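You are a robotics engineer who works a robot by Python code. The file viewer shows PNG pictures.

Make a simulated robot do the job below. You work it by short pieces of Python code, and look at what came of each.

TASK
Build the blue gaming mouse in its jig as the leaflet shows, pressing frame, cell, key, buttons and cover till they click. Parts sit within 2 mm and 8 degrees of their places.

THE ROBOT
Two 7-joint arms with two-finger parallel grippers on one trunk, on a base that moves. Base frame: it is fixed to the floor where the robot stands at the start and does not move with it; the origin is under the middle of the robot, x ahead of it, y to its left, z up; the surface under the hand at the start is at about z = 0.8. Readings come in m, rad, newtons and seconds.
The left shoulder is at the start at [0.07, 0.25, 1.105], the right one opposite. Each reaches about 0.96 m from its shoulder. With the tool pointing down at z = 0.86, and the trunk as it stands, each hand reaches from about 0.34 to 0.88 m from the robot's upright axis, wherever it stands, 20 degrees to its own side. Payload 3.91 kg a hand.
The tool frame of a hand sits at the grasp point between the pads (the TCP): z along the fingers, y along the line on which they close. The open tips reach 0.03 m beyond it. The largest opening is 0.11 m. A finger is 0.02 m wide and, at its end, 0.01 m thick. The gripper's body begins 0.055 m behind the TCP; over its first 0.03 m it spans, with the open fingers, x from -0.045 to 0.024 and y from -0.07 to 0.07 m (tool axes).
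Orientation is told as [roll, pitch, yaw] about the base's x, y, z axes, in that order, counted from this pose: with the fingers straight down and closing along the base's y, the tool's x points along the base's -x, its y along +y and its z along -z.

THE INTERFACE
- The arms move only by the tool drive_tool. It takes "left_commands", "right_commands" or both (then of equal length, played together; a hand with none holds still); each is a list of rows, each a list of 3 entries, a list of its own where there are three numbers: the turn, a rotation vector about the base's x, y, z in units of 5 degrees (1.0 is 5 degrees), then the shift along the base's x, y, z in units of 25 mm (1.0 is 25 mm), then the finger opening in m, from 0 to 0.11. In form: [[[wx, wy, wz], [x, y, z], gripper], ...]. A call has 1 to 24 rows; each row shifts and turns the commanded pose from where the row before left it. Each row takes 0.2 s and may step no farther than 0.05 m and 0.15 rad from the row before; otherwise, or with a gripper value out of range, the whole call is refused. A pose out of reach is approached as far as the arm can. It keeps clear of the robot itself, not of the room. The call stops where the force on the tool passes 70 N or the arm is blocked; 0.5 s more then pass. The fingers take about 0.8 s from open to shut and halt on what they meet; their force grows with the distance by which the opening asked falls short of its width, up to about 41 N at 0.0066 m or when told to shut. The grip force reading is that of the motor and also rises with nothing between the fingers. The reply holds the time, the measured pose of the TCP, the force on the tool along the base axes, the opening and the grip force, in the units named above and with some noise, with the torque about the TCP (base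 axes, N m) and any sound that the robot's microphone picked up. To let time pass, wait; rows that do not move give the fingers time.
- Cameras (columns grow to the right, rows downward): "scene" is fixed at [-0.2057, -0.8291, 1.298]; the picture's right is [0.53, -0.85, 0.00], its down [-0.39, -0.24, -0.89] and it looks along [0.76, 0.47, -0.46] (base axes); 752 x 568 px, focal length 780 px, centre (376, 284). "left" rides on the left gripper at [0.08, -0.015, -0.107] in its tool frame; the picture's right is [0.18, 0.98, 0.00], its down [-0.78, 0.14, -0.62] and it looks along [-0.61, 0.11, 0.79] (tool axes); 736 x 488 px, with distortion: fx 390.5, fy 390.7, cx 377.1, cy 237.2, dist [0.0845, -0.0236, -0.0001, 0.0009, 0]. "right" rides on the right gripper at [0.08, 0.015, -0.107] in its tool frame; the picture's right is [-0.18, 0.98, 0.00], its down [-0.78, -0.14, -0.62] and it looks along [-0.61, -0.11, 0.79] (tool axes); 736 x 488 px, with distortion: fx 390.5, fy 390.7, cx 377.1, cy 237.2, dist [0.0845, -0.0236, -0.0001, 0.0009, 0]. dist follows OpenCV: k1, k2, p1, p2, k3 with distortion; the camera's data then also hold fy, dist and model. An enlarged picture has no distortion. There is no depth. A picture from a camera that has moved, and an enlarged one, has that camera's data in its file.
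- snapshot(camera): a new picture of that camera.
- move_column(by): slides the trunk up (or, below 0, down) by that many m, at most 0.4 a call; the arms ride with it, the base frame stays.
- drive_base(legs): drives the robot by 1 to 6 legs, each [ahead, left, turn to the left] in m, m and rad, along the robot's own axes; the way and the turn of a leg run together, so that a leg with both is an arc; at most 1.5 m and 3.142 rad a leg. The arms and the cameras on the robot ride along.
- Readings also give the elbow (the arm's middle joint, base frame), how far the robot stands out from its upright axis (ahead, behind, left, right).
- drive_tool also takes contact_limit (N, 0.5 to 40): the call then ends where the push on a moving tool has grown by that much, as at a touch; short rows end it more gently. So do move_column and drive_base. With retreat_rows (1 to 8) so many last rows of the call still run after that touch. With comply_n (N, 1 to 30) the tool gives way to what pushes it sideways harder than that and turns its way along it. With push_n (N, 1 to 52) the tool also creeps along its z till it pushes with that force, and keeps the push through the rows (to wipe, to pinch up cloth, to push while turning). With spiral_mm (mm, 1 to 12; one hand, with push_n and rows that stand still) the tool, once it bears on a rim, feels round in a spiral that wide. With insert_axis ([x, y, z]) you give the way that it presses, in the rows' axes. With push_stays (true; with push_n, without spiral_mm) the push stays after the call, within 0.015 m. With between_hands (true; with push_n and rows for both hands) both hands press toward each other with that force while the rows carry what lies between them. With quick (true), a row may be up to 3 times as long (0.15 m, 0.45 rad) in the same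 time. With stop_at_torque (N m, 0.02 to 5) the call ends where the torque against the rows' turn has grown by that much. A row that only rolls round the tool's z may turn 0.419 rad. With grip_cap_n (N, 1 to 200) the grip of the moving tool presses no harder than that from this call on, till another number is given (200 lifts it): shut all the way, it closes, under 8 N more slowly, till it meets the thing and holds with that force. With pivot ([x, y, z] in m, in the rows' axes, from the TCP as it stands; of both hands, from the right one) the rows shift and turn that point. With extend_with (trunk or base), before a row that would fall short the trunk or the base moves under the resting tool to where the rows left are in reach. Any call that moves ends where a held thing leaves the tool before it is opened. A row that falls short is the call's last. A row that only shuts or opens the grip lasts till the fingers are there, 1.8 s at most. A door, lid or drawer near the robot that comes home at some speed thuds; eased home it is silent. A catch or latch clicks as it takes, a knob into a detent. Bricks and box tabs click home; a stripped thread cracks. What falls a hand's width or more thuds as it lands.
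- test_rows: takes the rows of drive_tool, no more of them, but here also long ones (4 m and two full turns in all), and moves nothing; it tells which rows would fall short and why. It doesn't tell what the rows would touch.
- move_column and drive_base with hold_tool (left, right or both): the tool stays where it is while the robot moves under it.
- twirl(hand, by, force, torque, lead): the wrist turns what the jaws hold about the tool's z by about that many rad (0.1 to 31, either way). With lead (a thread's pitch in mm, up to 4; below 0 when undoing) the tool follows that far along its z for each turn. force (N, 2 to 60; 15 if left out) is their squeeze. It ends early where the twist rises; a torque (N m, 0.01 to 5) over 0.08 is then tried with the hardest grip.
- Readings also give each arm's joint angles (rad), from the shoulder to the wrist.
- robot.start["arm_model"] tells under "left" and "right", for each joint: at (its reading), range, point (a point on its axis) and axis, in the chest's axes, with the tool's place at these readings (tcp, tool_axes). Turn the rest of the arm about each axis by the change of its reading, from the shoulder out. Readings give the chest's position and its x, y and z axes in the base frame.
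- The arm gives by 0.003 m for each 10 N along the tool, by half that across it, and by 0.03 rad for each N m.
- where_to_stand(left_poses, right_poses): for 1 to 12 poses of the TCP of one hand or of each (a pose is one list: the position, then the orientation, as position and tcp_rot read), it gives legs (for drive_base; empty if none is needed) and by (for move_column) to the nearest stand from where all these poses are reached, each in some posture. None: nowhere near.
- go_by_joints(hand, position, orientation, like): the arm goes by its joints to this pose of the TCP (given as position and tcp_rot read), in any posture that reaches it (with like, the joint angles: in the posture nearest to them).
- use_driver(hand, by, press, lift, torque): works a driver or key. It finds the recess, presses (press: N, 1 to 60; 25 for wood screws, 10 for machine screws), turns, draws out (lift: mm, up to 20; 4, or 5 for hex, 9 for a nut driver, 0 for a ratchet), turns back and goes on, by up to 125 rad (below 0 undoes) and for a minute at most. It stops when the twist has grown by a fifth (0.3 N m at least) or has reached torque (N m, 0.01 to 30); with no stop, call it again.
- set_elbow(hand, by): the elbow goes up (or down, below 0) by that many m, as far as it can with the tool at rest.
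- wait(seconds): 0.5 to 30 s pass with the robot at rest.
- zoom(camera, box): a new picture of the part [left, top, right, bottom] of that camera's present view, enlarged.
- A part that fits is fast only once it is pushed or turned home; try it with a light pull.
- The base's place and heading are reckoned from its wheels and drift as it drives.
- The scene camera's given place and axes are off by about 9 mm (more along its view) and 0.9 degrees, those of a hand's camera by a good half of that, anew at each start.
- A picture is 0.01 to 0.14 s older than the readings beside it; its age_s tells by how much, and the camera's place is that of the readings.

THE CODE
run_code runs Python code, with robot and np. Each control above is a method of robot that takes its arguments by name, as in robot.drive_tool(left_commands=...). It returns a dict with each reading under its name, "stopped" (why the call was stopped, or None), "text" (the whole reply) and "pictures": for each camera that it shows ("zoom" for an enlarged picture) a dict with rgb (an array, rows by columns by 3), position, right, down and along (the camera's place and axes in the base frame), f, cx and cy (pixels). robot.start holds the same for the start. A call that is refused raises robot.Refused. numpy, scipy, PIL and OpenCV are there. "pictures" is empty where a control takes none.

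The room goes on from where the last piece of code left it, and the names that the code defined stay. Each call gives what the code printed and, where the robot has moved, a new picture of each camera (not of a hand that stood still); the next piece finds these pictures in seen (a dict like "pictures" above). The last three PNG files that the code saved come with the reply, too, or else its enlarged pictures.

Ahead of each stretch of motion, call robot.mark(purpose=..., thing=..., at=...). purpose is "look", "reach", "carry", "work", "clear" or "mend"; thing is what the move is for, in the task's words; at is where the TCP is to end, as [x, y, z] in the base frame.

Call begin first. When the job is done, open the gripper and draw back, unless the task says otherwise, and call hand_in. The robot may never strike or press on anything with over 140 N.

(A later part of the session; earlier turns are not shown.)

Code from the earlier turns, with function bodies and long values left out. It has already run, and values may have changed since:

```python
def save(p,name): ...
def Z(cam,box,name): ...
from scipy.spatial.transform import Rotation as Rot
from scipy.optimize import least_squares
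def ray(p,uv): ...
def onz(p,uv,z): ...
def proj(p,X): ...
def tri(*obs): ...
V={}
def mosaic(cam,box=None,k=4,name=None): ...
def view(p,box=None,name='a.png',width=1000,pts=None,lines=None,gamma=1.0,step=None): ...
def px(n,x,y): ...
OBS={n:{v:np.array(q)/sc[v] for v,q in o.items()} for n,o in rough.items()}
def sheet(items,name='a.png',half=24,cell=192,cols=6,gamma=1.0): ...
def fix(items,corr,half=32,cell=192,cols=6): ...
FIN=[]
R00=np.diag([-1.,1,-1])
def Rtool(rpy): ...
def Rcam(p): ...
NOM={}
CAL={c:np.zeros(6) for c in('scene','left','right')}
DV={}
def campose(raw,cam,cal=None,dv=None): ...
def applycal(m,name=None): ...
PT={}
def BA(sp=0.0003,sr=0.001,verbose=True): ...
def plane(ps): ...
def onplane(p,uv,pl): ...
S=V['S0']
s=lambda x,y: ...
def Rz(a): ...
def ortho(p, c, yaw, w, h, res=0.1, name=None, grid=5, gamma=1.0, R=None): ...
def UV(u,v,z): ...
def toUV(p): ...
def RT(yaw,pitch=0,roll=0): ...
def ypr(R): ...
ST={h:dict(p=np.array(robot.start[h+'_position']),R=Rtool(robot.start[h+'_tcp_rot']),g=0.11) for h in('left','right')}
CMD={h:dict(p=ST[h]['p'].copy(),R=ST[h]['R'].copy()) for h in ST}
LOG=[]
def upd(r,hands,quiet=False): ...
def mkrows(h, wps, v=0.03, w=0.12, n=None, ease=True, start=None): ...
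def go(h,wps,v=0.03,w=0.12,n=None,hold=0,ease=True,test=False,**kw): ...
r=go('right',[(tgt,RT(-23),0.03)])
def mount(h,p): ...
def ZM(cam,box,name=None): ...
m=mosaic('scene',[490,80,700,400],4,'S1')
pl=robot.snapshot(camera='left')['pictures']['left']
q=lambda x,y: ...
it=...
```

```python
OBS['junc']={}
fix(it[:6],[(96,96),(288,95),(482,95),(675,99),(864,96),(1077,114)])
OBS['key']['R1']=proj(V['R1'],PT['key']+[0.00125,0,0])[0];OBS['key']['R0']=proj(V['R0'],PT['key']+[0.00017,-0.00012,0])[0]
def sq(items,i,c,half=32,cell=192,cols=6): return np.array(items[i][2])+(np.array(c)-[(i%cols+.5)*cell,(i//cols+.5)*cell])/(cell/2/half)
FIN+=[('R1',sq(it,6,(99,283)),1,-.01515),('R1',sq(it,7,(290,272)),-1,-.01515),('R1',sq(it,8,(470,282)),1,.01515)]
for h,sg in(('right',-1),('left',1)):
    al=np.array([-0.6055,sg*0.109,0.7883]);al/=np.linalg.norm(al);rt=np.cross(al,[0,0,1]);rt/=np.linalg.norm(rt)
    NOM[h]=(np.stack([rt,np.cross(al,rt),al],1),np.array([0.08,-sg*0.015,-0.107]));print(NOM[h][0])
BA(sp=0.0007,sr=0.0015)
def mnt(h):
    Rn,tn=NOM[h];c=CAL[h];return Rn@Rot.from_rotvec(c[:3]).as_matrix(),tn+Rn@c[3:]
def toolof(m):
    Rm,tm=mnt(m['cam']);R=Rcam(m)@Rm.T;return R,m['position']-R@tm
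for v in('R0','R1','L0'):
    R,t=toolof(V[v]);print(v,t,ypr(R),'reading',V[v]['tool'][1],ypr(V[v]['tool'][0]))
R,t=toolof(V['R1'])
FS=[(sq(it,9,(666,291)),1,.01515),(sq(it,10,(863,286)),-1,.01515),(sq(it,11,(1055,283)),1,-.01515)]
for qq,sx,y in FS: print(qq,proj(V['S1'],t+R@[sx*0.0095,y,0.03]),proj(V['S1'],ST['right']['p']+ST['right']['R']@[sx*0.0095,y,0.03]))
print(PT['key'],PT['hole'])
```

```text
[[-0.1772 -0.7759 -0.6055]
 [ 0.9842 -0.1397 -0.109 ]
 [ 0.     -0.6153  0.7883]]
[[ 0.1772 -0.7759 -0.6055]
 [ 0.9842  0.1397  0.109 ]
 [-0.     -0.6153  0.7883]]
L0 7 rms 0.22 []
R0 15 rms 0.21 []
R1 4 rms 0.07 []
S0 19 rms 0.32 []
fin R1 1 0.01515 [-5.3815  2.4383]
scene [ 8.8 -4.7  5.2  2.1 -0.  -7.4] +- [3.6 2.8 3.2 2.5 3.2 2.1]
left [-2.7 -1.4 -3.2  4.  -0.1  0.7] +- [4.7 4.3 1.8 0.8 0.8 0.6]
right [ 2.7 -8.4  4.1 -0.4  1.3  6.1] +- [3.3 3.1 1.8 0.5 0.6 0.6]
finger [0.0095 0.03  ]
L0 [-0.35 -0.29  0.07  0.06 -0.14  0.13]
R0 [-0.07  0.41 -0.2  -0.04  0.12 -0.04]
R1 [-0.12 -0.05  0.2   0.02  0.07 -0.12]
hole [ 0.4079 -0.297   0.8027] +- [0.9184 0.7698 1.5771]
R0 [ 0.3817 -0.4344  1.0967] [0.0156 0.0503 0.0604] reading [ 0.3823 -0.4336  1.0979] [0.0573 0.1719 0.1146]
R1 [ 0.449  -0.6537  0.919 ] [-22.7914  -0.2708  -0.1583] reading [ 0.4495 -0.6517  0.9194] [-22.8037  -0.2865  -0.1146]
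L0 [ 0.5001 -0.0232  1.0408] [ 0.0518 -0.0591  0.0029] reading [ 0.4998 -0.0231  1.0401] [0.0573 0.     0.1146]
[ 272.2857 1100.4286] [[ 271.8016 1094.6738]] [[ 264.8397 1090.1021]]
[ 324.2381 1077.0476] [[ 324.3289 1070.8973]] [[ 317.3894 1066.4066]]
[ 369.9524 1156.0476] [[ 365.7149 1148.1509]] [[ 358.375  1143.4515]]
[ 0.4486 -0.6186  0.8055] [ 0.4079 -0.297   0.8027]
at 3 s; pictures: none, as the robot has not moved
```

```python
XF=[('S1','R1',qq,sx,y) for qq,sx,y in FS]
def BA(sp=0.0004,sr=0.001,verbose=True):
    names=[n for n,o in OBS.items() if len(o)>=2];views=sorted({v for n in names for v in OBS[n]});hv=[v for v in views if V[v]['cam']!='scene']
    cams=['scene','left','right']
    x0=np.concatenate([np.concatenate([CAL[c] for c in cams]),[0.009,0.03],np.zeros(6*len(hv))]+[tri(*[(V[v],q) for v,q in OBS[n].items()])[0] for n in names])
    o=20+6*len(hv)
    idx={v:[i for i,n in enumerate(names) if v in OBS[n]] for v in views};Q={v:np.array([OBS[names[i]][v] for i in idx[v]]) for v in views}
    def res(x,rep=False):
        P=x[o:].reshape(-1,3);r=[];C={}
        def cp(v):
            if v not in C:
                m=V[v];k=cams.index(m['cam']);C[v]=campose(m['raw'],m['cam'],x[6*k:6*k+6],x[20+6*hv.index(v):][:6] if v in hv else None)
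            return C[v]
        MT={}
        for k,h in((1,'left'),(2,'right')):
            c=x[6*k:6*k+6];Rn,tn=NOM[h];MT[h]=(Rn@Rot.from_rotvec(c[:3]).as_matrix(),tn+Rn@c[3:])
        pr=lambda m,X:np.stack([m['cx']+m['f']*X[...,0]/X[...,2],m['cy']+m['f']*X[...,1]/X[...,2]],-1)
        for v in views:
            R,t=cp(v);e=pr(V[v],(P[idx[v]]-t)@R)-Q[v];r.append(e.ravel())
            if rep: print(v,len(e),'rms %.2f'%np.sqrt((e**2).mean()),[(names[i],ee.round(1).tolist()) for i,ee in zip(idx[v],e) if abs(ee).max()>2.5])
        for v,q,sx,y in FIN:
            R,t=MT[V[v]['cam']];e=pr(V[v],(np.array([sx*x[18],y,x[19]])-t)@R)-q;r.append(e/3)
            if rep and abs(e).max()>4: print('fin',v,sx,y,e)
        for v,vh,q,sx,y in XF:
            Rm,tm=MT[V[vh]['cam']];Rh,th=cp(vh);X=Rh@((np.array([sx*x[18],y,x[19]])-tm)@Rm)+th
            R,t=cp(v);e=pr(V[v],(X-t)@R)-q;r.append(e/1.5)
            if rep: print('xf',v,vh,e.round(1))
        r+=[x[0:3]/0.01,x[3:6]/0.007,x[6:9]/0.006,x[9:12]/0.004,x[12:15]/0.006,x[15:18]/0.004,[(x[19]-0.03)/0.0005]]
        d=x[20:o].reshape(-1,6);r+=[d[:,:3].ravel()/sr,d[:,3:].ravel()/sp]
        return np.concatenate(r)
    s=least_squares(res,x0,x_scale=1e-3,loss='soft_l1',f_scale=2.0);x=s.x
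    if verbose: res(x,True)
    sd=np.sqrt(np.diag(np.linalg.pinv(s.jac.T@s.jac)))
    for k,c in enumerate(cams): CAL[c]=x[6*k:6*k+6];print(c,(CAL[c]*1000).round(1),'+-',(sd[6*k:6*k+6]*1000).round(1))
    print('finger',x[18:20])
    for i,v in enumerate(hv):
        DV[v]=x[20+6*i:][:6]
        if verbose: print(v,(DV[v]*1000).round(2))
    for v in V: applycal(V[v],v)
    for i,n in enumerate(names): PT[n]=x[o+3*i:][:3]
    if 'hole' in names: print('hole',PT['hole'],'+-',sd[o+3*names.index('hole'):][:3]*1000)
BA()
ZT=PT['key'][2]-0.010
LP=plane([PT[n] for n in('leafBRin','arrow11','arrow9','cross','linebot','junc')])
for n,qq in dict(TR=(1112,124),BR=(886,617),BL=(504,366)).items(): print(n,toUV(onplane(S,s(*qq),LP)))
print('nleaf',toUV(PT['nleafin']))
for n in ('key','w1','plus','jigscrFR','jigscrFL','trayscrR'): print(n,PT[n])
zl=ZM('scene',[545,345,650,424]);c=onz(S,s(1102,587),ZT+0.0047);print(c,toUV(c))
ortho(zl,c,67,36,36,0.04,'a.png',grid=2)
view(S,[1950,1290,2090,1410],'b.png')
```

```text
L0 7 rms 0.23 []
R0 15 rms 0.30 []
R1 4 rms 0.29 []
S0 19 rms 0.43 []
fin R1 1 0.01515 [-6.2803  2.2267]
xf S1 R1 [ 1.  -0.6]
xf S1 R1 [ 1.6 -1.2]
xf S1 R1 [-2.5 -2.2]
scene [ 5.7 -4.9  6.2  2.1 -3.9 -5.6] +- [3.3 2.5 2.8 2.2 2.9 1.5]
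left [-2.4 -4.2 -4.   4.5 -0.1  0.7] +- [4.4 3.9 1.5 0.7 0.8 0.6]
right [ 3.  -7.9  4.2 -0.5  1.5  5.5] +- [2.6 2.3 1.7 0.4 0.5 0.5]
finger [0.0095 0.03  ]
L0 [-0.33 -0.17  0.01  0.05 -0.12  0.07]
R0 [-0.35  0.18 -0.19  0.04 -0.13 -0.15]
R1 [ 0.29 -0.06  0.31 -0.08  0.27  0.06]
hole [ 0.4074 -0.2976  0.8047] +- [0.7652 0.5977 1.2054]
TR [ 0.7727 -0.3611  1.0632]
BR [ 0.6245 -0.3603  0.8047]
BL [0.6303 0.0603 0.8003]
nleaf [ 0.6191 -0.5458  0.8106]
key [ 0.448  -0.6181  0.8074]
w1 [ 0.4561 -0.4261  0.8081]
plus [ 0.3459 -0.5072  0.8102]
jigscrFR [ 0.4434 -0.3543  0.8033]
jigscrFL [ 0.4724 -0.2796  0.8027]
trayscrR [ 0.5163 -0.2337  0.8008]
[ 0.5501 -0.6539  0.8021] [ 0.7479 -0.4133  0.8021]
b.png origin 1950 1290 scale 6.6667
at 3 s; pictures: a.png, b.png
```

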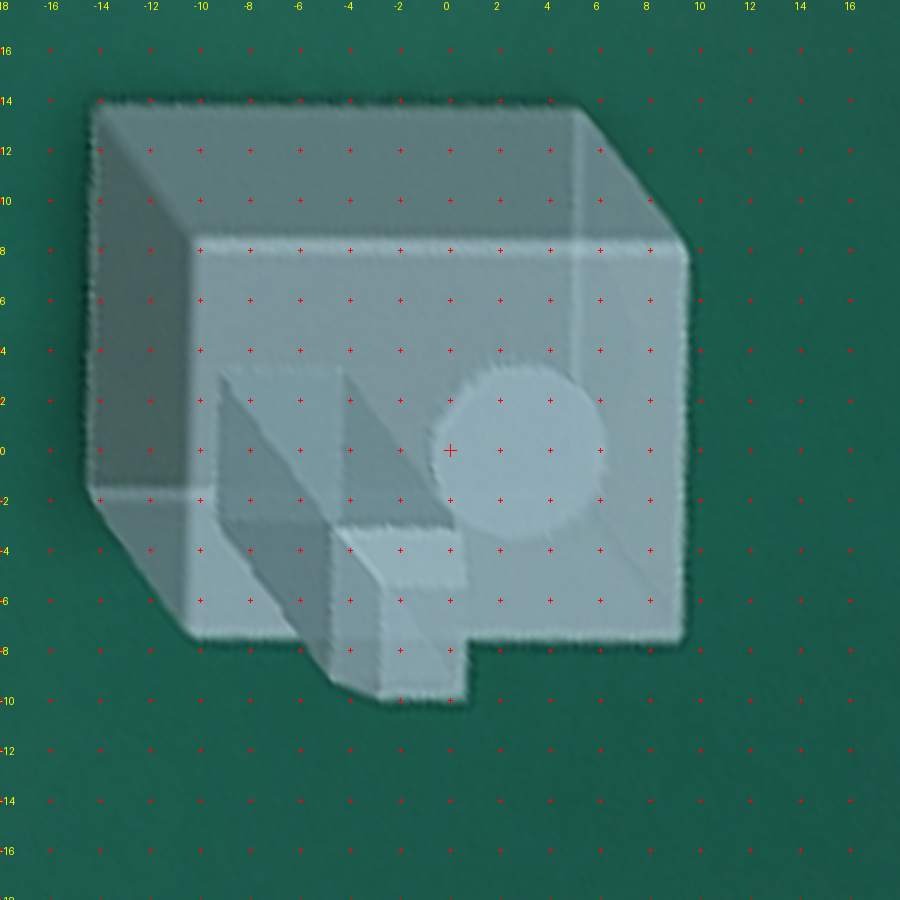

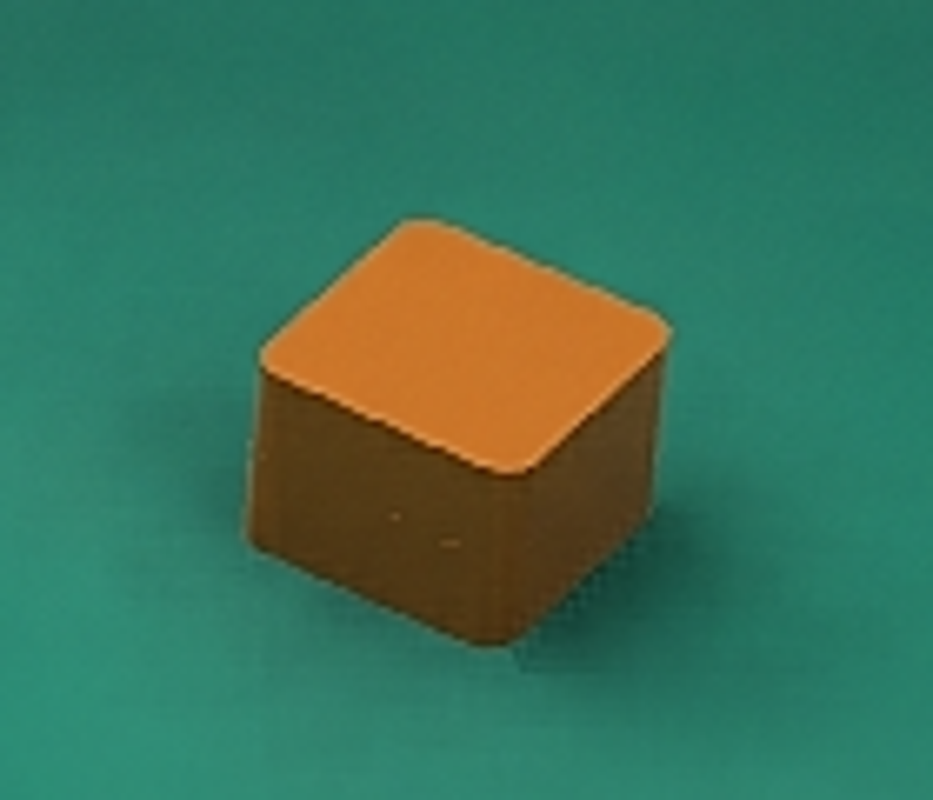

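```python
r=go('right',[(UV(0.70,-0.445,0.872),None,0.022),(UV(0.732,-0.432,0.850),None,0.016)],v=0.018)
def look(h,name,box=None,k=4):
    m=mosaic(h,box,k,name);applycal(m)
    if h!='scene':
        m['tool']=(ST[h]['R'].copy(),ST[h]['p'].copy());m['cmd']=(CMD[h]['R'].copy(),CMD[h]['p'].copy());m['g']=LOG[-1][h+'_gripper_width'];R,t=toolof(m);print(name,'true',t,ypr(R).round(2),'true-reading',((t-ST[h]['p'])*1000).round(1),'true-cmd',((t-CMD[h]['p'])*1000).round(1))
    return m
m=look('right','R2',[230,30,560,260]);view(m,None,'a.png',1300)
m=look('scene','S2',[520,290,700,425]);view(m,None,'b.png',1100)
```

```text
right t 5.3 p [ 0.5267 -0.663   0.8505] ypr [-23.15   0.17   0.11] F [1.0, -0.3, -0.9] T [-0.02, 0.01, 0.0] w 0.0162 gf 0.1
   >> None ["right joints allow a turn about the tool's z of: [5.934, -0.175]"]
R2 true [ 0.5266 -0.6637  0.8511] [-23.23   0.01   0.18] true-reading [-0.1 -0.7  0.6] true-cmd [-2.   1.9  1.1]
a.png origin 0 0 scale 0.9931
b.png origin 0 0 scale 1.4628
at 5 s; pictures: scene, right, a.png, b.png
```

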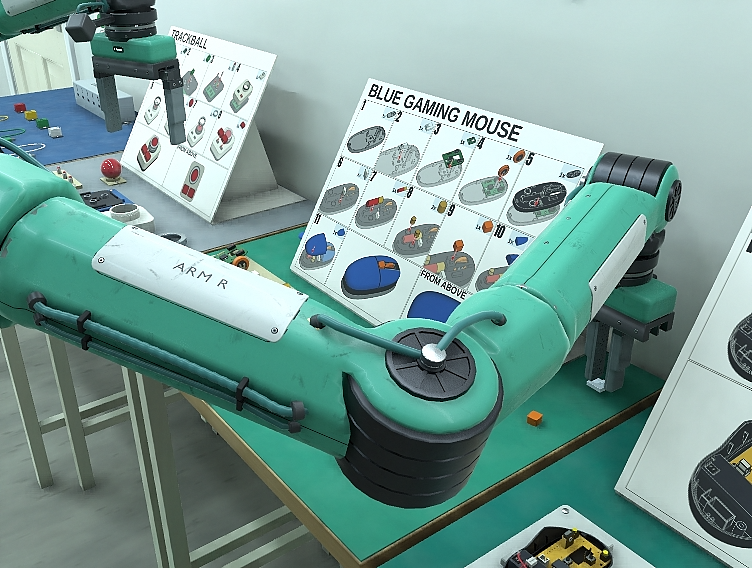

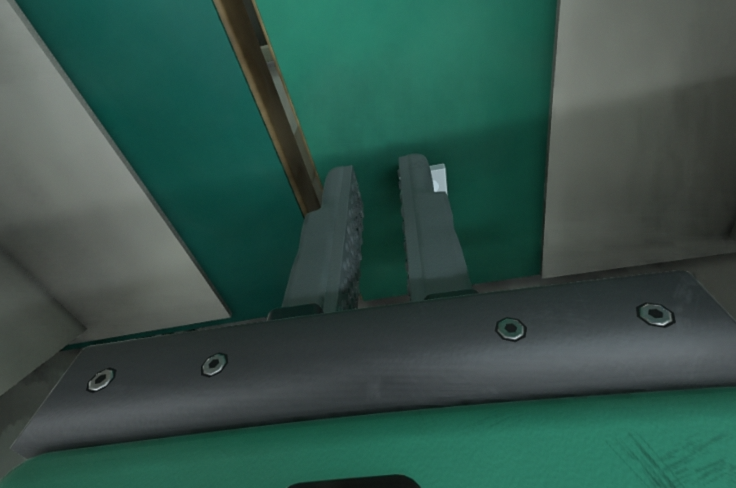

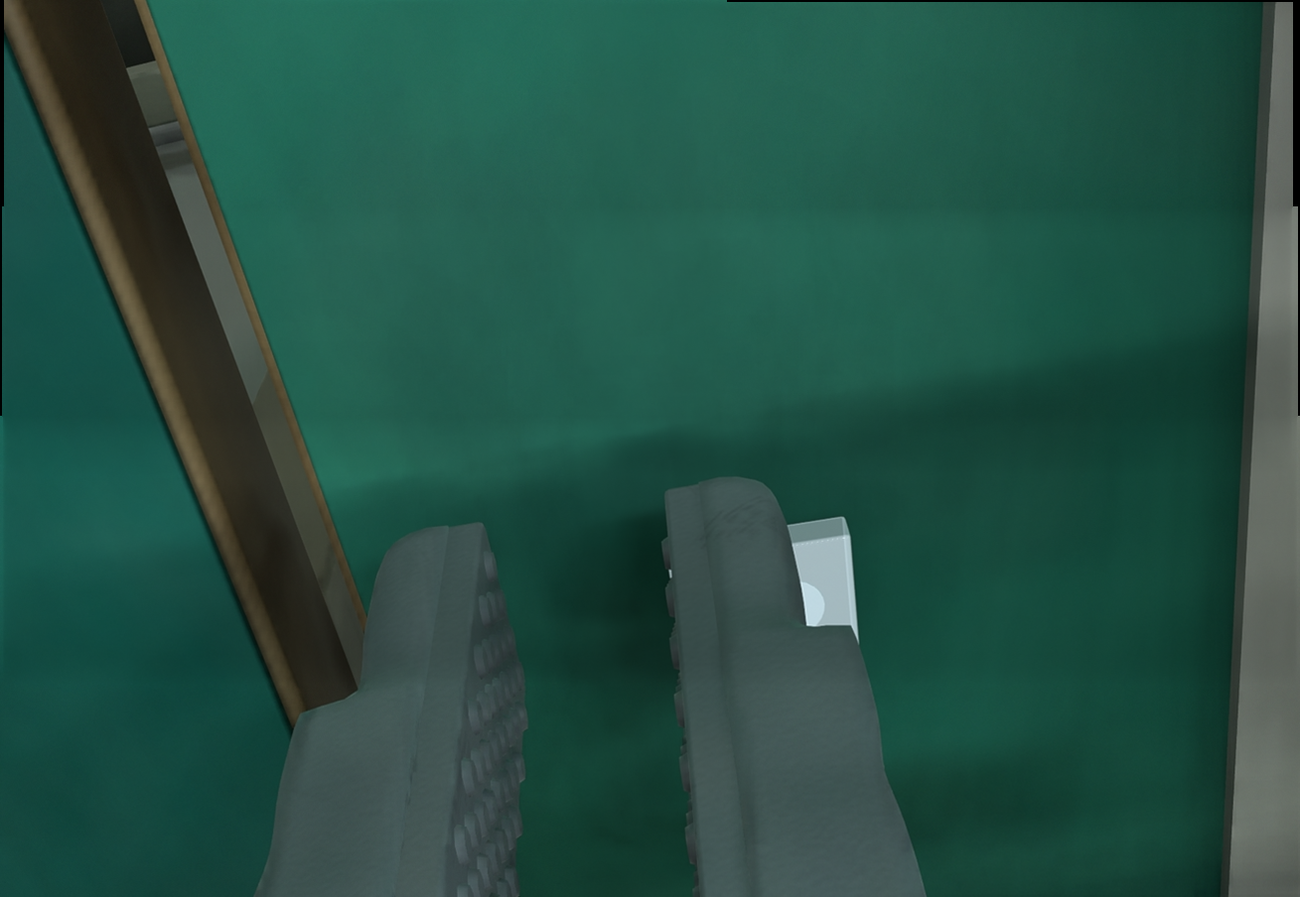

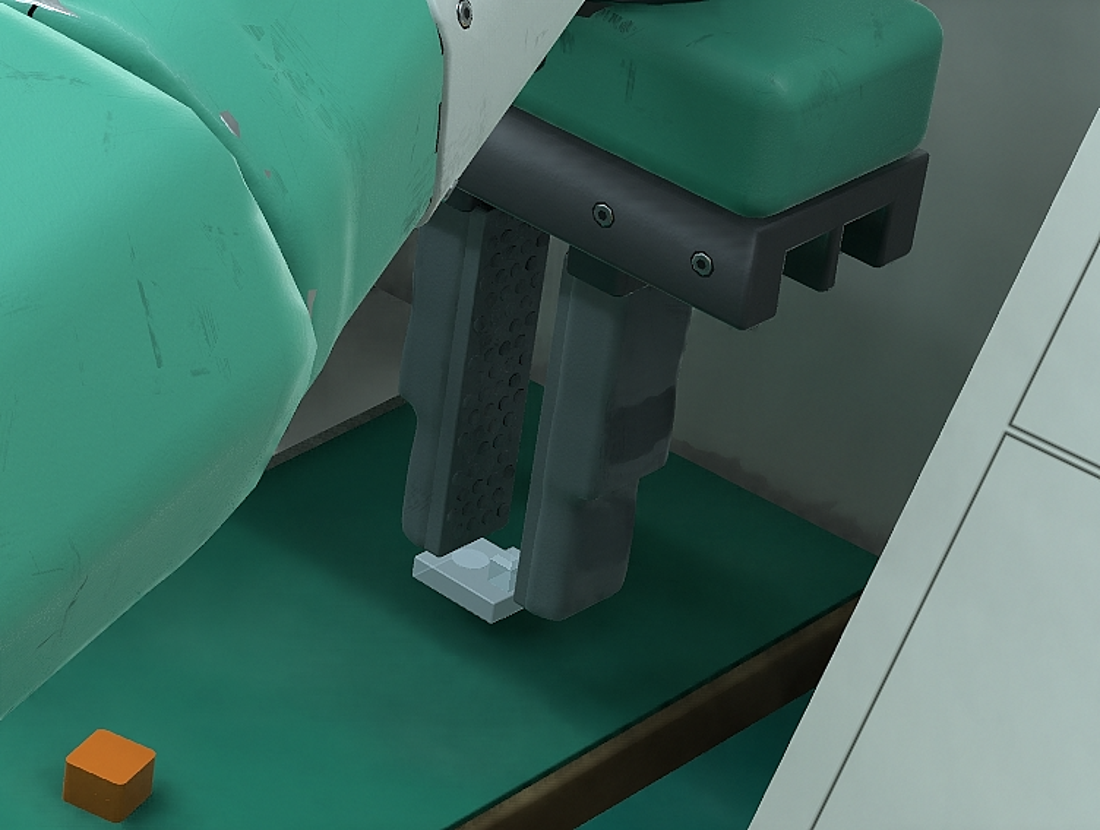

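```python
print(LOG[-1]['right_elbow'],LOG[-1]['right_joint angles'],LOG[-1]['chest position'])
print(tri((V['R2'],px('a',850,534)),(V['S2'],px('b',414,556))),tri((V['R2'],px('a',845,516)),(V['S2'],px('b',412,573))))
OBS['lensTop']={'R2':np.array(px('a',850.5,534)),'S0':proj(S,c+Rz(67)@[0.0096,0.0084,0])[0]}
OBS['lensBot']={'R2':np.array(px('a',845.5,516)),'S0':proj(S,c+Rz(67)@[0.0054,0.0138,0])[0]}
for n in('lensTop','lensBot'): print(tri(*[(V[v],qq) for v,qq in OBS[n].items()]))
FIN+=[('R2',np.array(px('a',483,522)),1,-.0081),('R2',np.array(px('a',665,490)),1,.0081)]
XF+=[('S2','R2',np.array(px('b',441,557)),1,.0081),('S2','R2',np.array(px('b',508,525)),-1,.0081),('S2','R2',np.array(px('b',514,601)),1,-.0081)]
BA()
print(PT['lensTop'],PT['lensBot'],toolof(V['R2'])[1])
z=ZM('scene',[345,100,445,185],'a.png');z=ZM('scene',[370,130,430,180],'b.png');z=ZM('scene',[415,145,470,190],'c.png')
```

```text
[0.1543, -0.6259, 0.9986] [0.553, 1.241, -0.377, 1.398, -1.883, 1.71, -2.782] [0.003, -0.0018, 1.1035]
(array([ 0.5451, -0.642 ,  0.803 ]), [0.17, 0.17]) (array([ 0.545 , -0.642 ,  0.7991]), [0.25, 0.25])
(array([ 0.5454, -0.6419,  0.8026]), [0.09, 0.09])
(array([ 0.5456, -0.6419,  0.798 ]), [0.1, 0.1])
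L0 7 rms 0.24 []
R0 15 rms 0.29 []
R1 4 rms 0.29 []
R2 2 rms 0.09 []
S0 21 rms 0.41 []
fin R1 1 0.01515 [-6.1079  2.3953]
fin R2 1 -0.0081 [ 5.9071 -1.1616]
fin R2 1 0.0081 [-8.1033  2.3551]
xf S1 R1 [ 1.3 -0.3]
xf S1 R1 [ 1.9 -0.9]
xf S1 R1 [-2.1 -2. ]
xf S2 R2 [-0.2  0.8]
xf S2 R2 [0.6 0.3]
xf S2 R2 [-3.6 -1.6]
scene [ 7.6 -5.1  5.3  2.1 -2.6 -4.5] +- [2.9 2.1 2.2 1.9 2.6 1.3]
left [-2.6 -5.6 -4.4  4.8 -0.1  0.7] +- [4.3 3.9 1.5 0.7 0.8 0.6]
right [ 2.4 -7.   4.3 -0.6  1.4  5.5] +- [2.3 2.1 1.7 0.4 0.5 0.5]
finger [0.0095 0.03  ]
L0 [-0.39 -0.19 -0.01  0.05 -0.14  0.08]
R0 [-0.4   0.14 -0.19  0.03 -0.15 -0.15]
R1 [ 0.49 -0.23  0.4   0.    0.64  0.24]
R2 [-0.09  0.15  0.02 -0.08 -0.21 -0.17]
hole [ 0.4075 -0.2976  0.8051] +- [0.6864 0.5945 1.099 ]
[ 0.5443 -0.6418  0.8041] [ 0.5445 -0.6418  0.7995] [ 0.5265 -0.6639  0.851 ]
at 5 s; pictures: a.png, b.png, c.png
```

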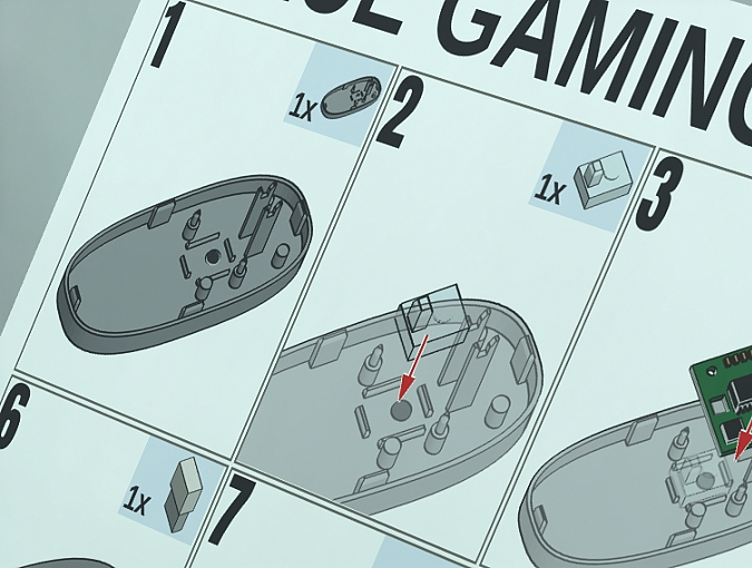

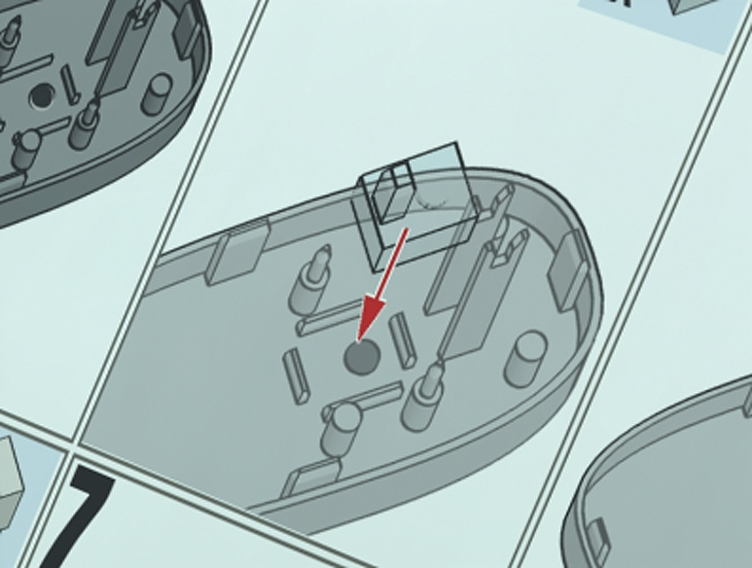

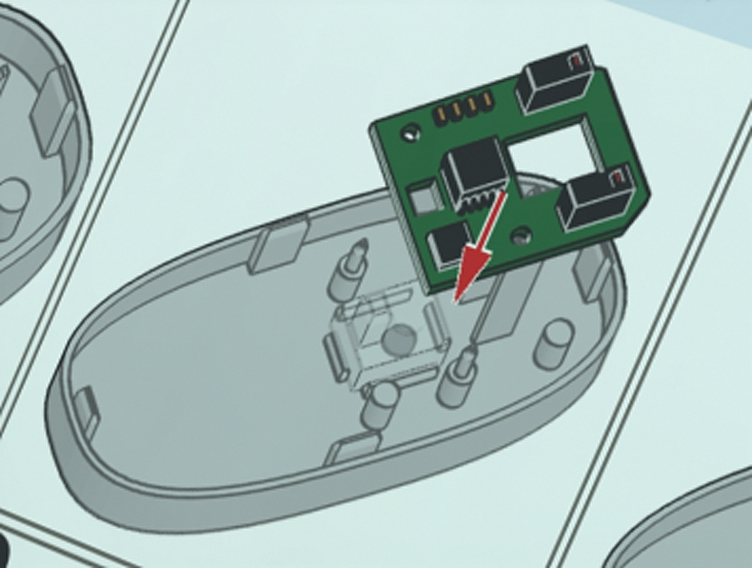

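```python
DY=0.0006
FIN=[(v,qq,sx,y+np.sign(y)*DY) for v,qq,sx,y in FIN];XF=[(v,vh,qq,sx,y+np.sign(y)*DY) for v,vh,qq,sx,y in XF]
BA()
def true(h):
    p=robot.snapshot(camera=h)['pictures'][h];p['cam']=h;p['raw']={a:np.array(p[a]) for a in('position','right','down','along')};applycal(p);return toolof(p)
def sync(h):
    R,t=true(h);CMD[h]=dict(p=t,R=R);return R,t
print(PT['lensTop'],PT['lensBot'])
prism=PT['lensTop']+Rz(67)@[-0.0163,-0.008,0]
G=prism+Rz(-23)@[0.0025,0,0]+[0,0,0.0308]
print(G,toUV(G));R,t=sync('right');print(t)
r=go('right',[(G+[0,0,0.011],RT(-23),0.014),(G+[0,0,0.002],None,None,0.005)],v=0.012)
R,t=sync('right');print('err mm',(t-G)*1000,ypr(R))
a=ZM('right',[300,110,460,216],'a.png');b=ZM('scene',[560,350,640,410],'b.png')
```

```text
L0 7 rms 0.22 []
R0 15 rms 0.23 []
R1 4 rms 0.12 []
R2 2 rms 0.12 []
S0 21 rms 0.33 []
xf S1 R1 [ 0.2 -0.1]
xf S1 R1 [ 1.3 -0.8]
xf S1 R1 [0.3 0.1]
xf S2 R2 [-1.4  0.3]
xf S2 R2 [-0.1 -0.3]
xf S2 R2 [-1.4 -0.1]
scene [10.  -5.9  5.5  2.3 -1.  -6.7] +- [2.8 2.1 2.2 1.9 2.5 1.3]
left [-2.7 -4.5 -4.1  4.6  0.1 -1. ] +- [4.2 3.8 1.5 0.7 0.8 0.6]
right [ 2.5 -6.5  4.4 -0.8  1.6  4.1] +- [2.3 2.1 1.6 0.4 0.5 0.5]
finger [0.0096 0.03  ]
L0 [-0.3  -0.18  0.03  0.03 -0.08  0.1 ]
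R0 [-0.1   0.2  -0.12 -0.02 -0.02 -0.07]
R1 [ 0.21 -0.11  0.25  0.01  0.45  0.07]
R2 [-0.17  0.11 -0.01 -0.01 -0.29 -0.11]
hole [ 0.4068 -0.297   0.8058] +- [0.6766 0.5766 1.0812]
[ 0.5443 -0.6417  0.8043] [ 0.5445 -0.6417  0.7998]
[ 0.5475 -0.6608  0.8351] [ 0.748  -0.4207  0.8351]
[ 0.5266 -0.6637  0.8511]
right t 6.6 p [ 0.546  -0.6622  0.8368] ypr [-22.75  -0.23  -0.23] F [-1.1, -0.1, 0.2] T [-0.01, 0.01, -0.02] w 0.0162 gf 0.1
   >> None ["right joints allow a turn about the tool's z of: [5.934, -0.175]"]
err mm [-0.537  -2.6021  1.4259] [-22.7599  -0.3108  -0.1259]
at 7 s; pictures: scene, right, a.png, b.png
```

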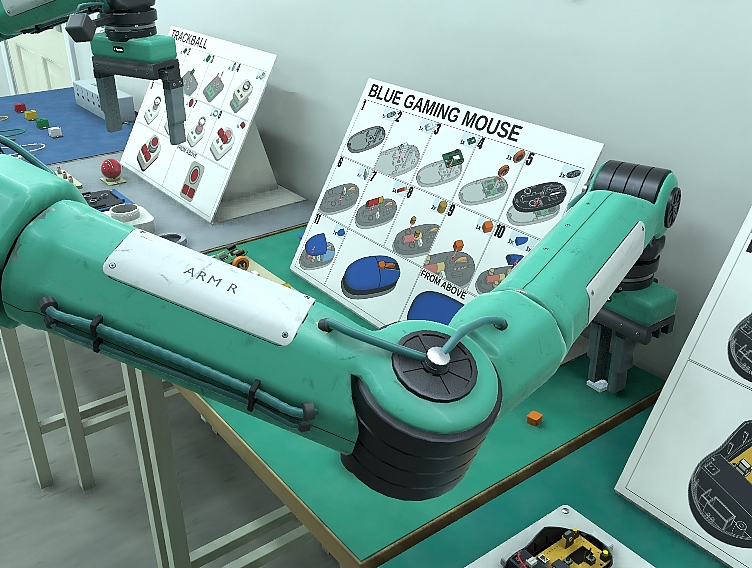

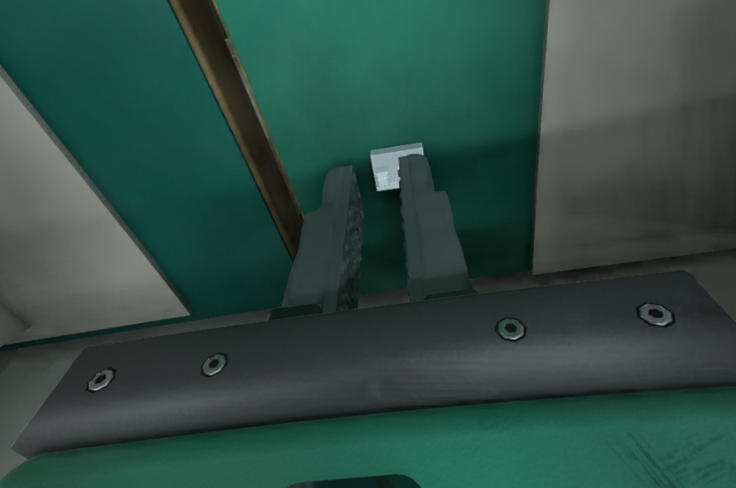

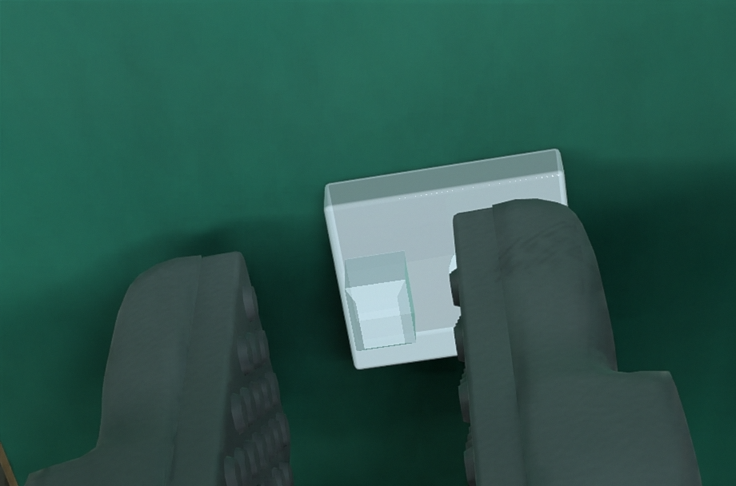

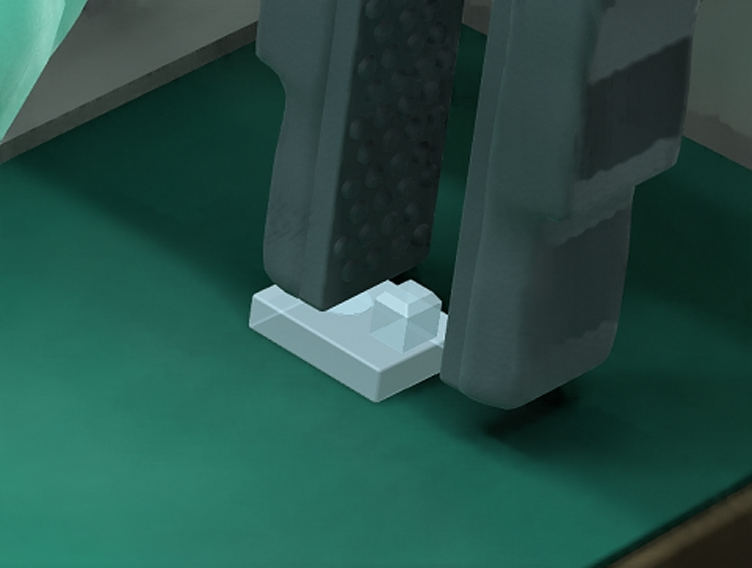

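```python
def grip(h,g,cap=None,n=1):
    kw={} if cap is None else dict(grip_cap_n=cap)
    r=robot.drive_tool(**{h+'_commands':[[[0,0,0],[0,0,0],g]]*n},**kw);ST[h]['g']=g;upd(r,[h]);return r
print(tri((a,(325,209)),(b,(379,369))),PT['lensTop']+Rz(67)@[-0.020,0,0])
r=go('right',[(G,None,None)],n=1)
R,t=sync('right');print('err mm',(t-G)*1000,ypr(R))
if abs(t[2]-G[2])<0.0009:
    grip('right',0.0,10)
    R,t=sync('right');print('err mm',(t-G)*1000,ypr(R))
a=ZM('right',[300,110,460,216],'a.png');b=ZM('scene',[560,350,640,410],'b.png')
```

```text
(array([ 0.5358, -0.6602,  0.8053]), [0.33, 0.33]) [ 0.5364 -0.6601  0.8043]
right t 7.3 p [ 0.5472 -0.6593  0.8353] ypr [-22.75  -0.23  -0.23] F [0.4, 0.7, -0.5] T [0.0, 0.0, -0.03] w 0.0162 gf 0.1
   >> None ["right joints allow a turn about the tool's z of: [5.934, -0.175]"]
err mm [-0.8417 -0.5721  0.4169] [-22.6999  -0.364   -0.186 ]
right t 8.7 p [ 0.5477 -0.6596  0.8353] ypr [-22.69  -0.06   0.06] F [-0.6, 0.4, 1.7] T [0.0, 0.02, -0.03] w 0.0042 gf 10.6
   >> None ['left_mean force: [-0.17, 0.24, 0.1]', 'right_mean force: [-0.08, -0.1, 0.87]', "right joints allow a turn about the tool's z of: [5.934, -0.175]"]
err mm [1.4609 0.7317 0.8645] [-22.6925   0.0166  -0.1155]
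at 9 s; pictures: scene, right, a.png, b.png
```

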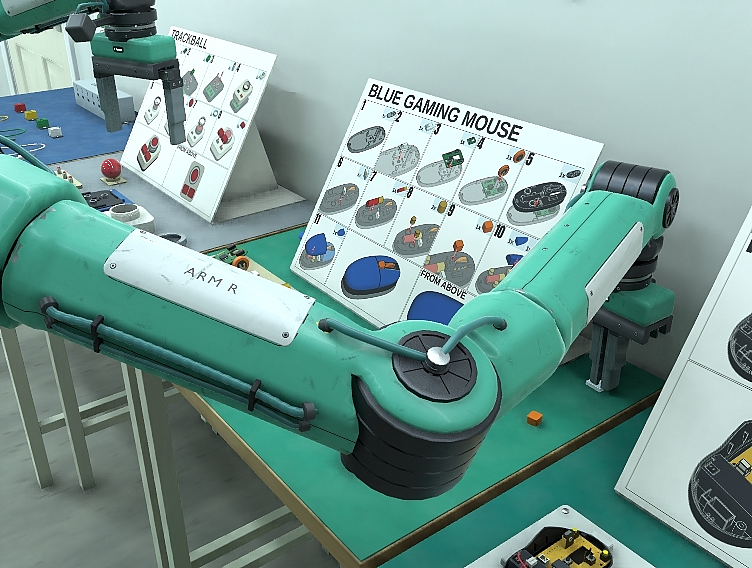

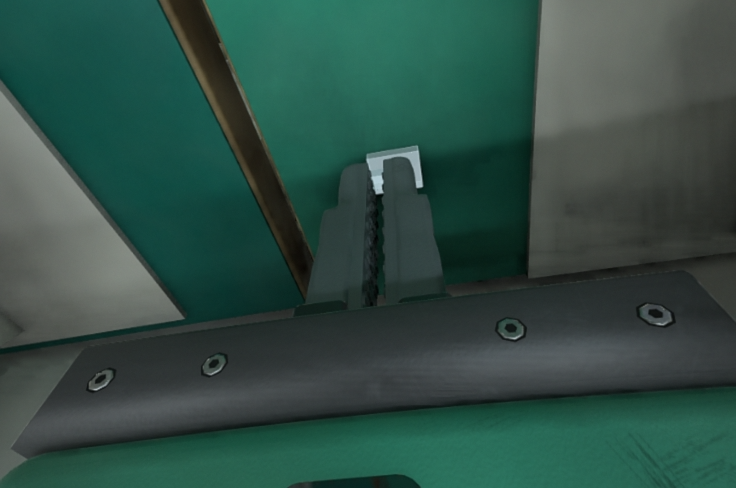

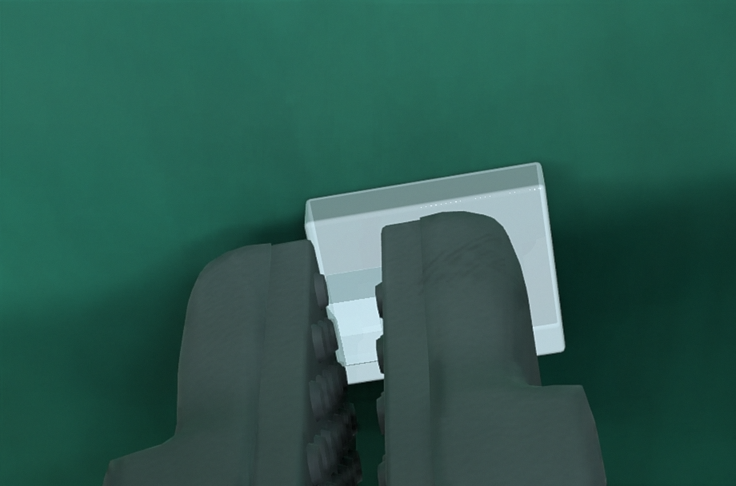

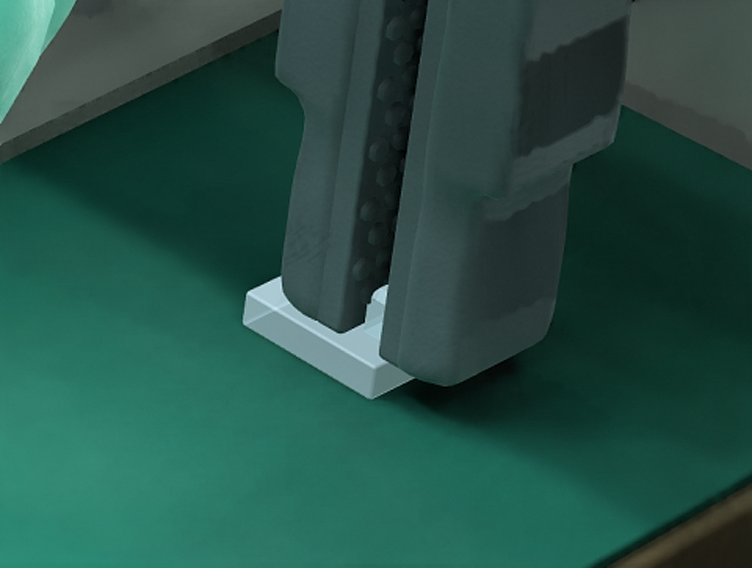

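```python
def fitpose(obs,R0_,t0,sig_t=(0.01,0.01,0.01),sig_r=(0.2,0.2,0.2),rep=True):
    # obs: (picture, model point in mm, pixel)
    def res(x):
        R=Rot.from_rotvec(x[:3]).as_matrix()@R0_;t=t0+x[3:]
        return np.concatenate([proj(p,t+R@np.array(X)/1000)[0]-uv for p,X,uv in obs]+[x[:3]/sig_r,x[3:]/sig_t])
    s_=least_squares(res,np.zeros(6),x_scale=1e-3);R=Rot.from_rotvec(s_.x[:3]).as_matrix()@R0_;t=t0+s_.x[3:]
    if rep: print('fit t',t,'ypr',eul(R),'res',s_.fun[:-6].round(1))
    return R,t
def eul(R): return Rot.from_matrix(R).as_euler('xyz',degrees=True)[::-1].round(2)
def mul(A,B): return A[0]@B[0],A[1]+A[0]@B[1]
def inv(A): return A[0].T,-A[0].T@A[1]
def Tm(x=0,y=0,z=0,yaw=0): return Rz(yaw),np.array([x,y,z])/1000
Ls=fitpose([(a,(-9.9,7.9,0),(305.5,199)),(a,(9.9,7.9,0),(540,162.5)),(a,(9.9,7.9,4.4),(543,187)),(a,(9.9,-7.9,4.4),(565,351)),(a,(-9.9,7.9,4.4),(306,225)),(b,(-9.9,7.9,0),(370,399)),(b,(9.9,7.9,0),(243,322)),(b,(9.9,7.9,4.4),(246,291))],Rz(67),np.array([0.548,-0.654,0.8]),sig_t=(.01,.01,.0001),sig_r=(.005,.005,.2))
H=mul(inv(toolof(a)),Ls);print('in hand',H[1]*1000,eul(R00@H[0]))
M=(Rz(-21),PT['hole'].copy())
def tcp_for(T): return mul(mul(M,T),inv(H))
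Rg,pg=tcp_for(Tm(-3,0,0));print(pg,ypr(Rg))
wps=[(t+[0,0,0.010],None,None,0.01),(UV(0.715,-0.44,0.865),None,None,0.02),(UV(0.62,-0.43,0.885),RT(-30),None),(UV(0.53,-0.30,0.89),RT(-70),None),(pg+[0,0,0.04],Rg,None),(pg+[0,0,0.015],None,None,0.015)]
go('right',wps,v=0.035,w=0.13,test=True)
robot.mark(purpose='carry',thing='lens',at=pg.tolist())
r=go('right',wps,v=0.035,w=0.13)
m=look('right','R3',[130,0,640,290]);view(m,None,'a.png',1400)
```

```text
fit t [ 0.5494 -0.6533  0.7997] ypr [66.75  0.01 -0.21] res [ 2.2 -0.5 -0.2 -1.7  0.9 -3.3 -0.8 -1.6  0.3 -3.1  4.7 -4.1  3.9 -3.2  4.9 -2.6]
in hand [ 2.2296  6.5432 36.2574] [89.45 -0.11 -0.22]
[ 0.3971 -0.2959  0.8421] [-110.4456    0.2244   -0.1032]
20 every row is in reach
right t 13.1 p [ 0.3967 -0.2935  0.8556] ypr [-110.41    0.11   -0.4 ] F [-0.9, 0.6, -0.5] T [-0.03, -0.02, -0.01] w 0.0042 gf 10.3
   >> None ["right joints allow a turn about the tool's z of: [3.142, -2.793]"]
R3 true [ 0.3966 -0.2956  0.8562] [-110.49    0.17   -0.29] true-reading [-0.1 -2.1  0.6] true-cmd [-0.4  0.3 -0.9]
a.png origin 0 0 scale 0.6979
at 13 s; pictures: scene, right, a.png
```

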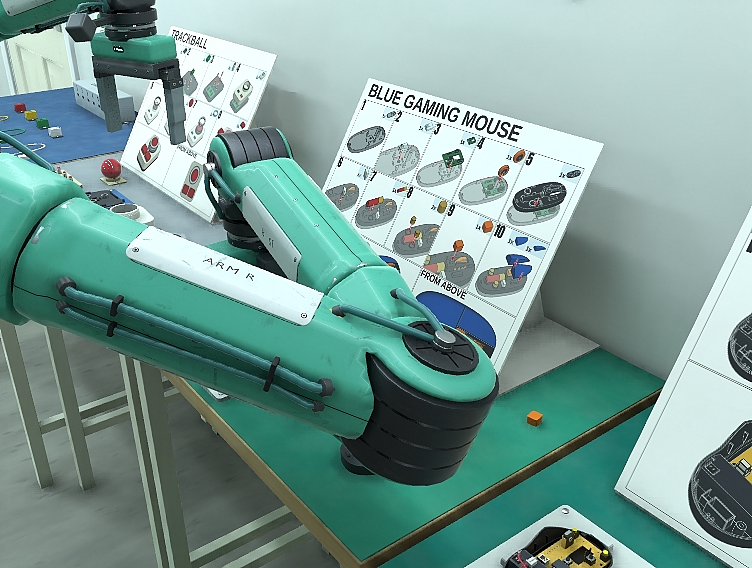

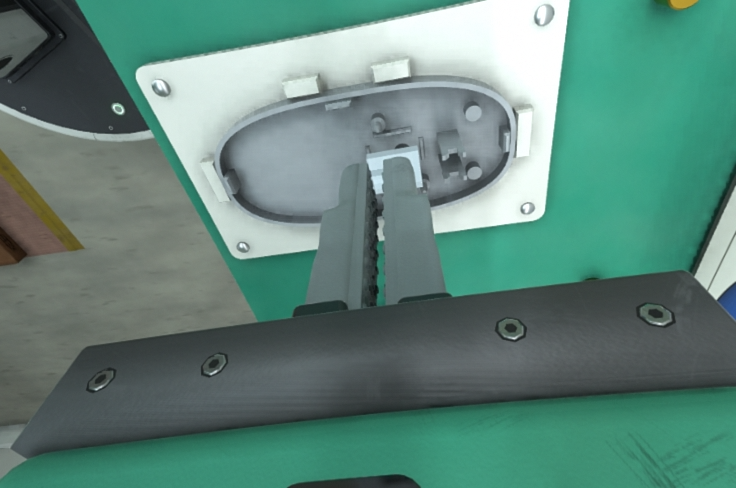

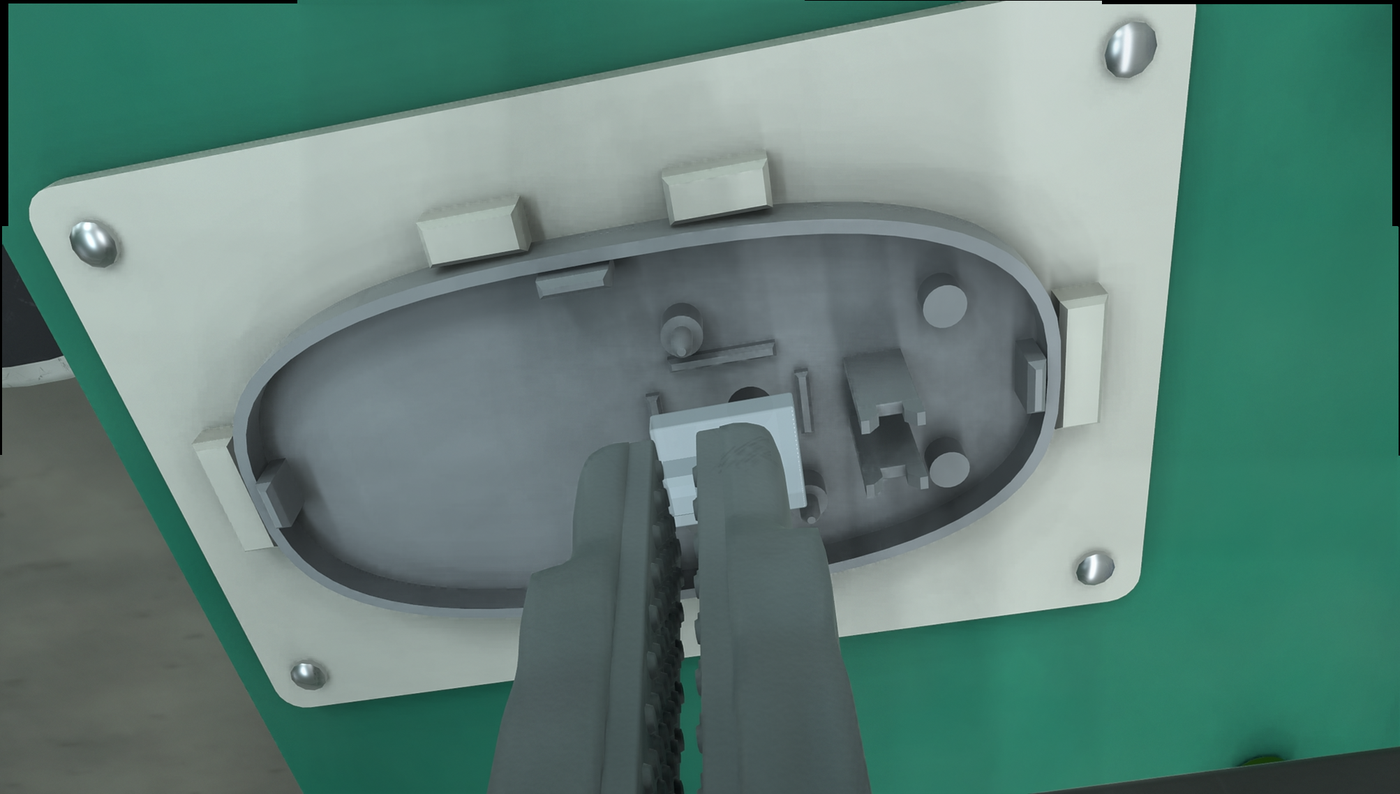

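```python
def Mp(*x): return M[1]+M[0]@np.array(x)/1000
it=[(n+' R3',V['R3'],px('a',*qq)) for n,qq in dict(jigscrFL=(1130,49),jigscrFR=(1094,568),jigscrRL=(94,244),jigscrRR=(309,675),bossFL=(945,307),bossFR=(949,470),pinL=(682,352),pinR=(811,520)).items()]
it+=[('jigscrRL S0',S,s(310,548)),('jigscrRR S0',S,s(370,607))]
for v in('R0','S0'):
    it+=[(n+' '+v,V[v],proj(V[v],Mp(*X))[0]) for n,X in dict(bossFL=(29,13,5),bossFR=(29,-13,5),pinL=(-8,15,11),pinR=(7,-15,11)).items()]
sheet(it,'b.png',half=48)
```

```text
at 13 s; pictures: b.png
```

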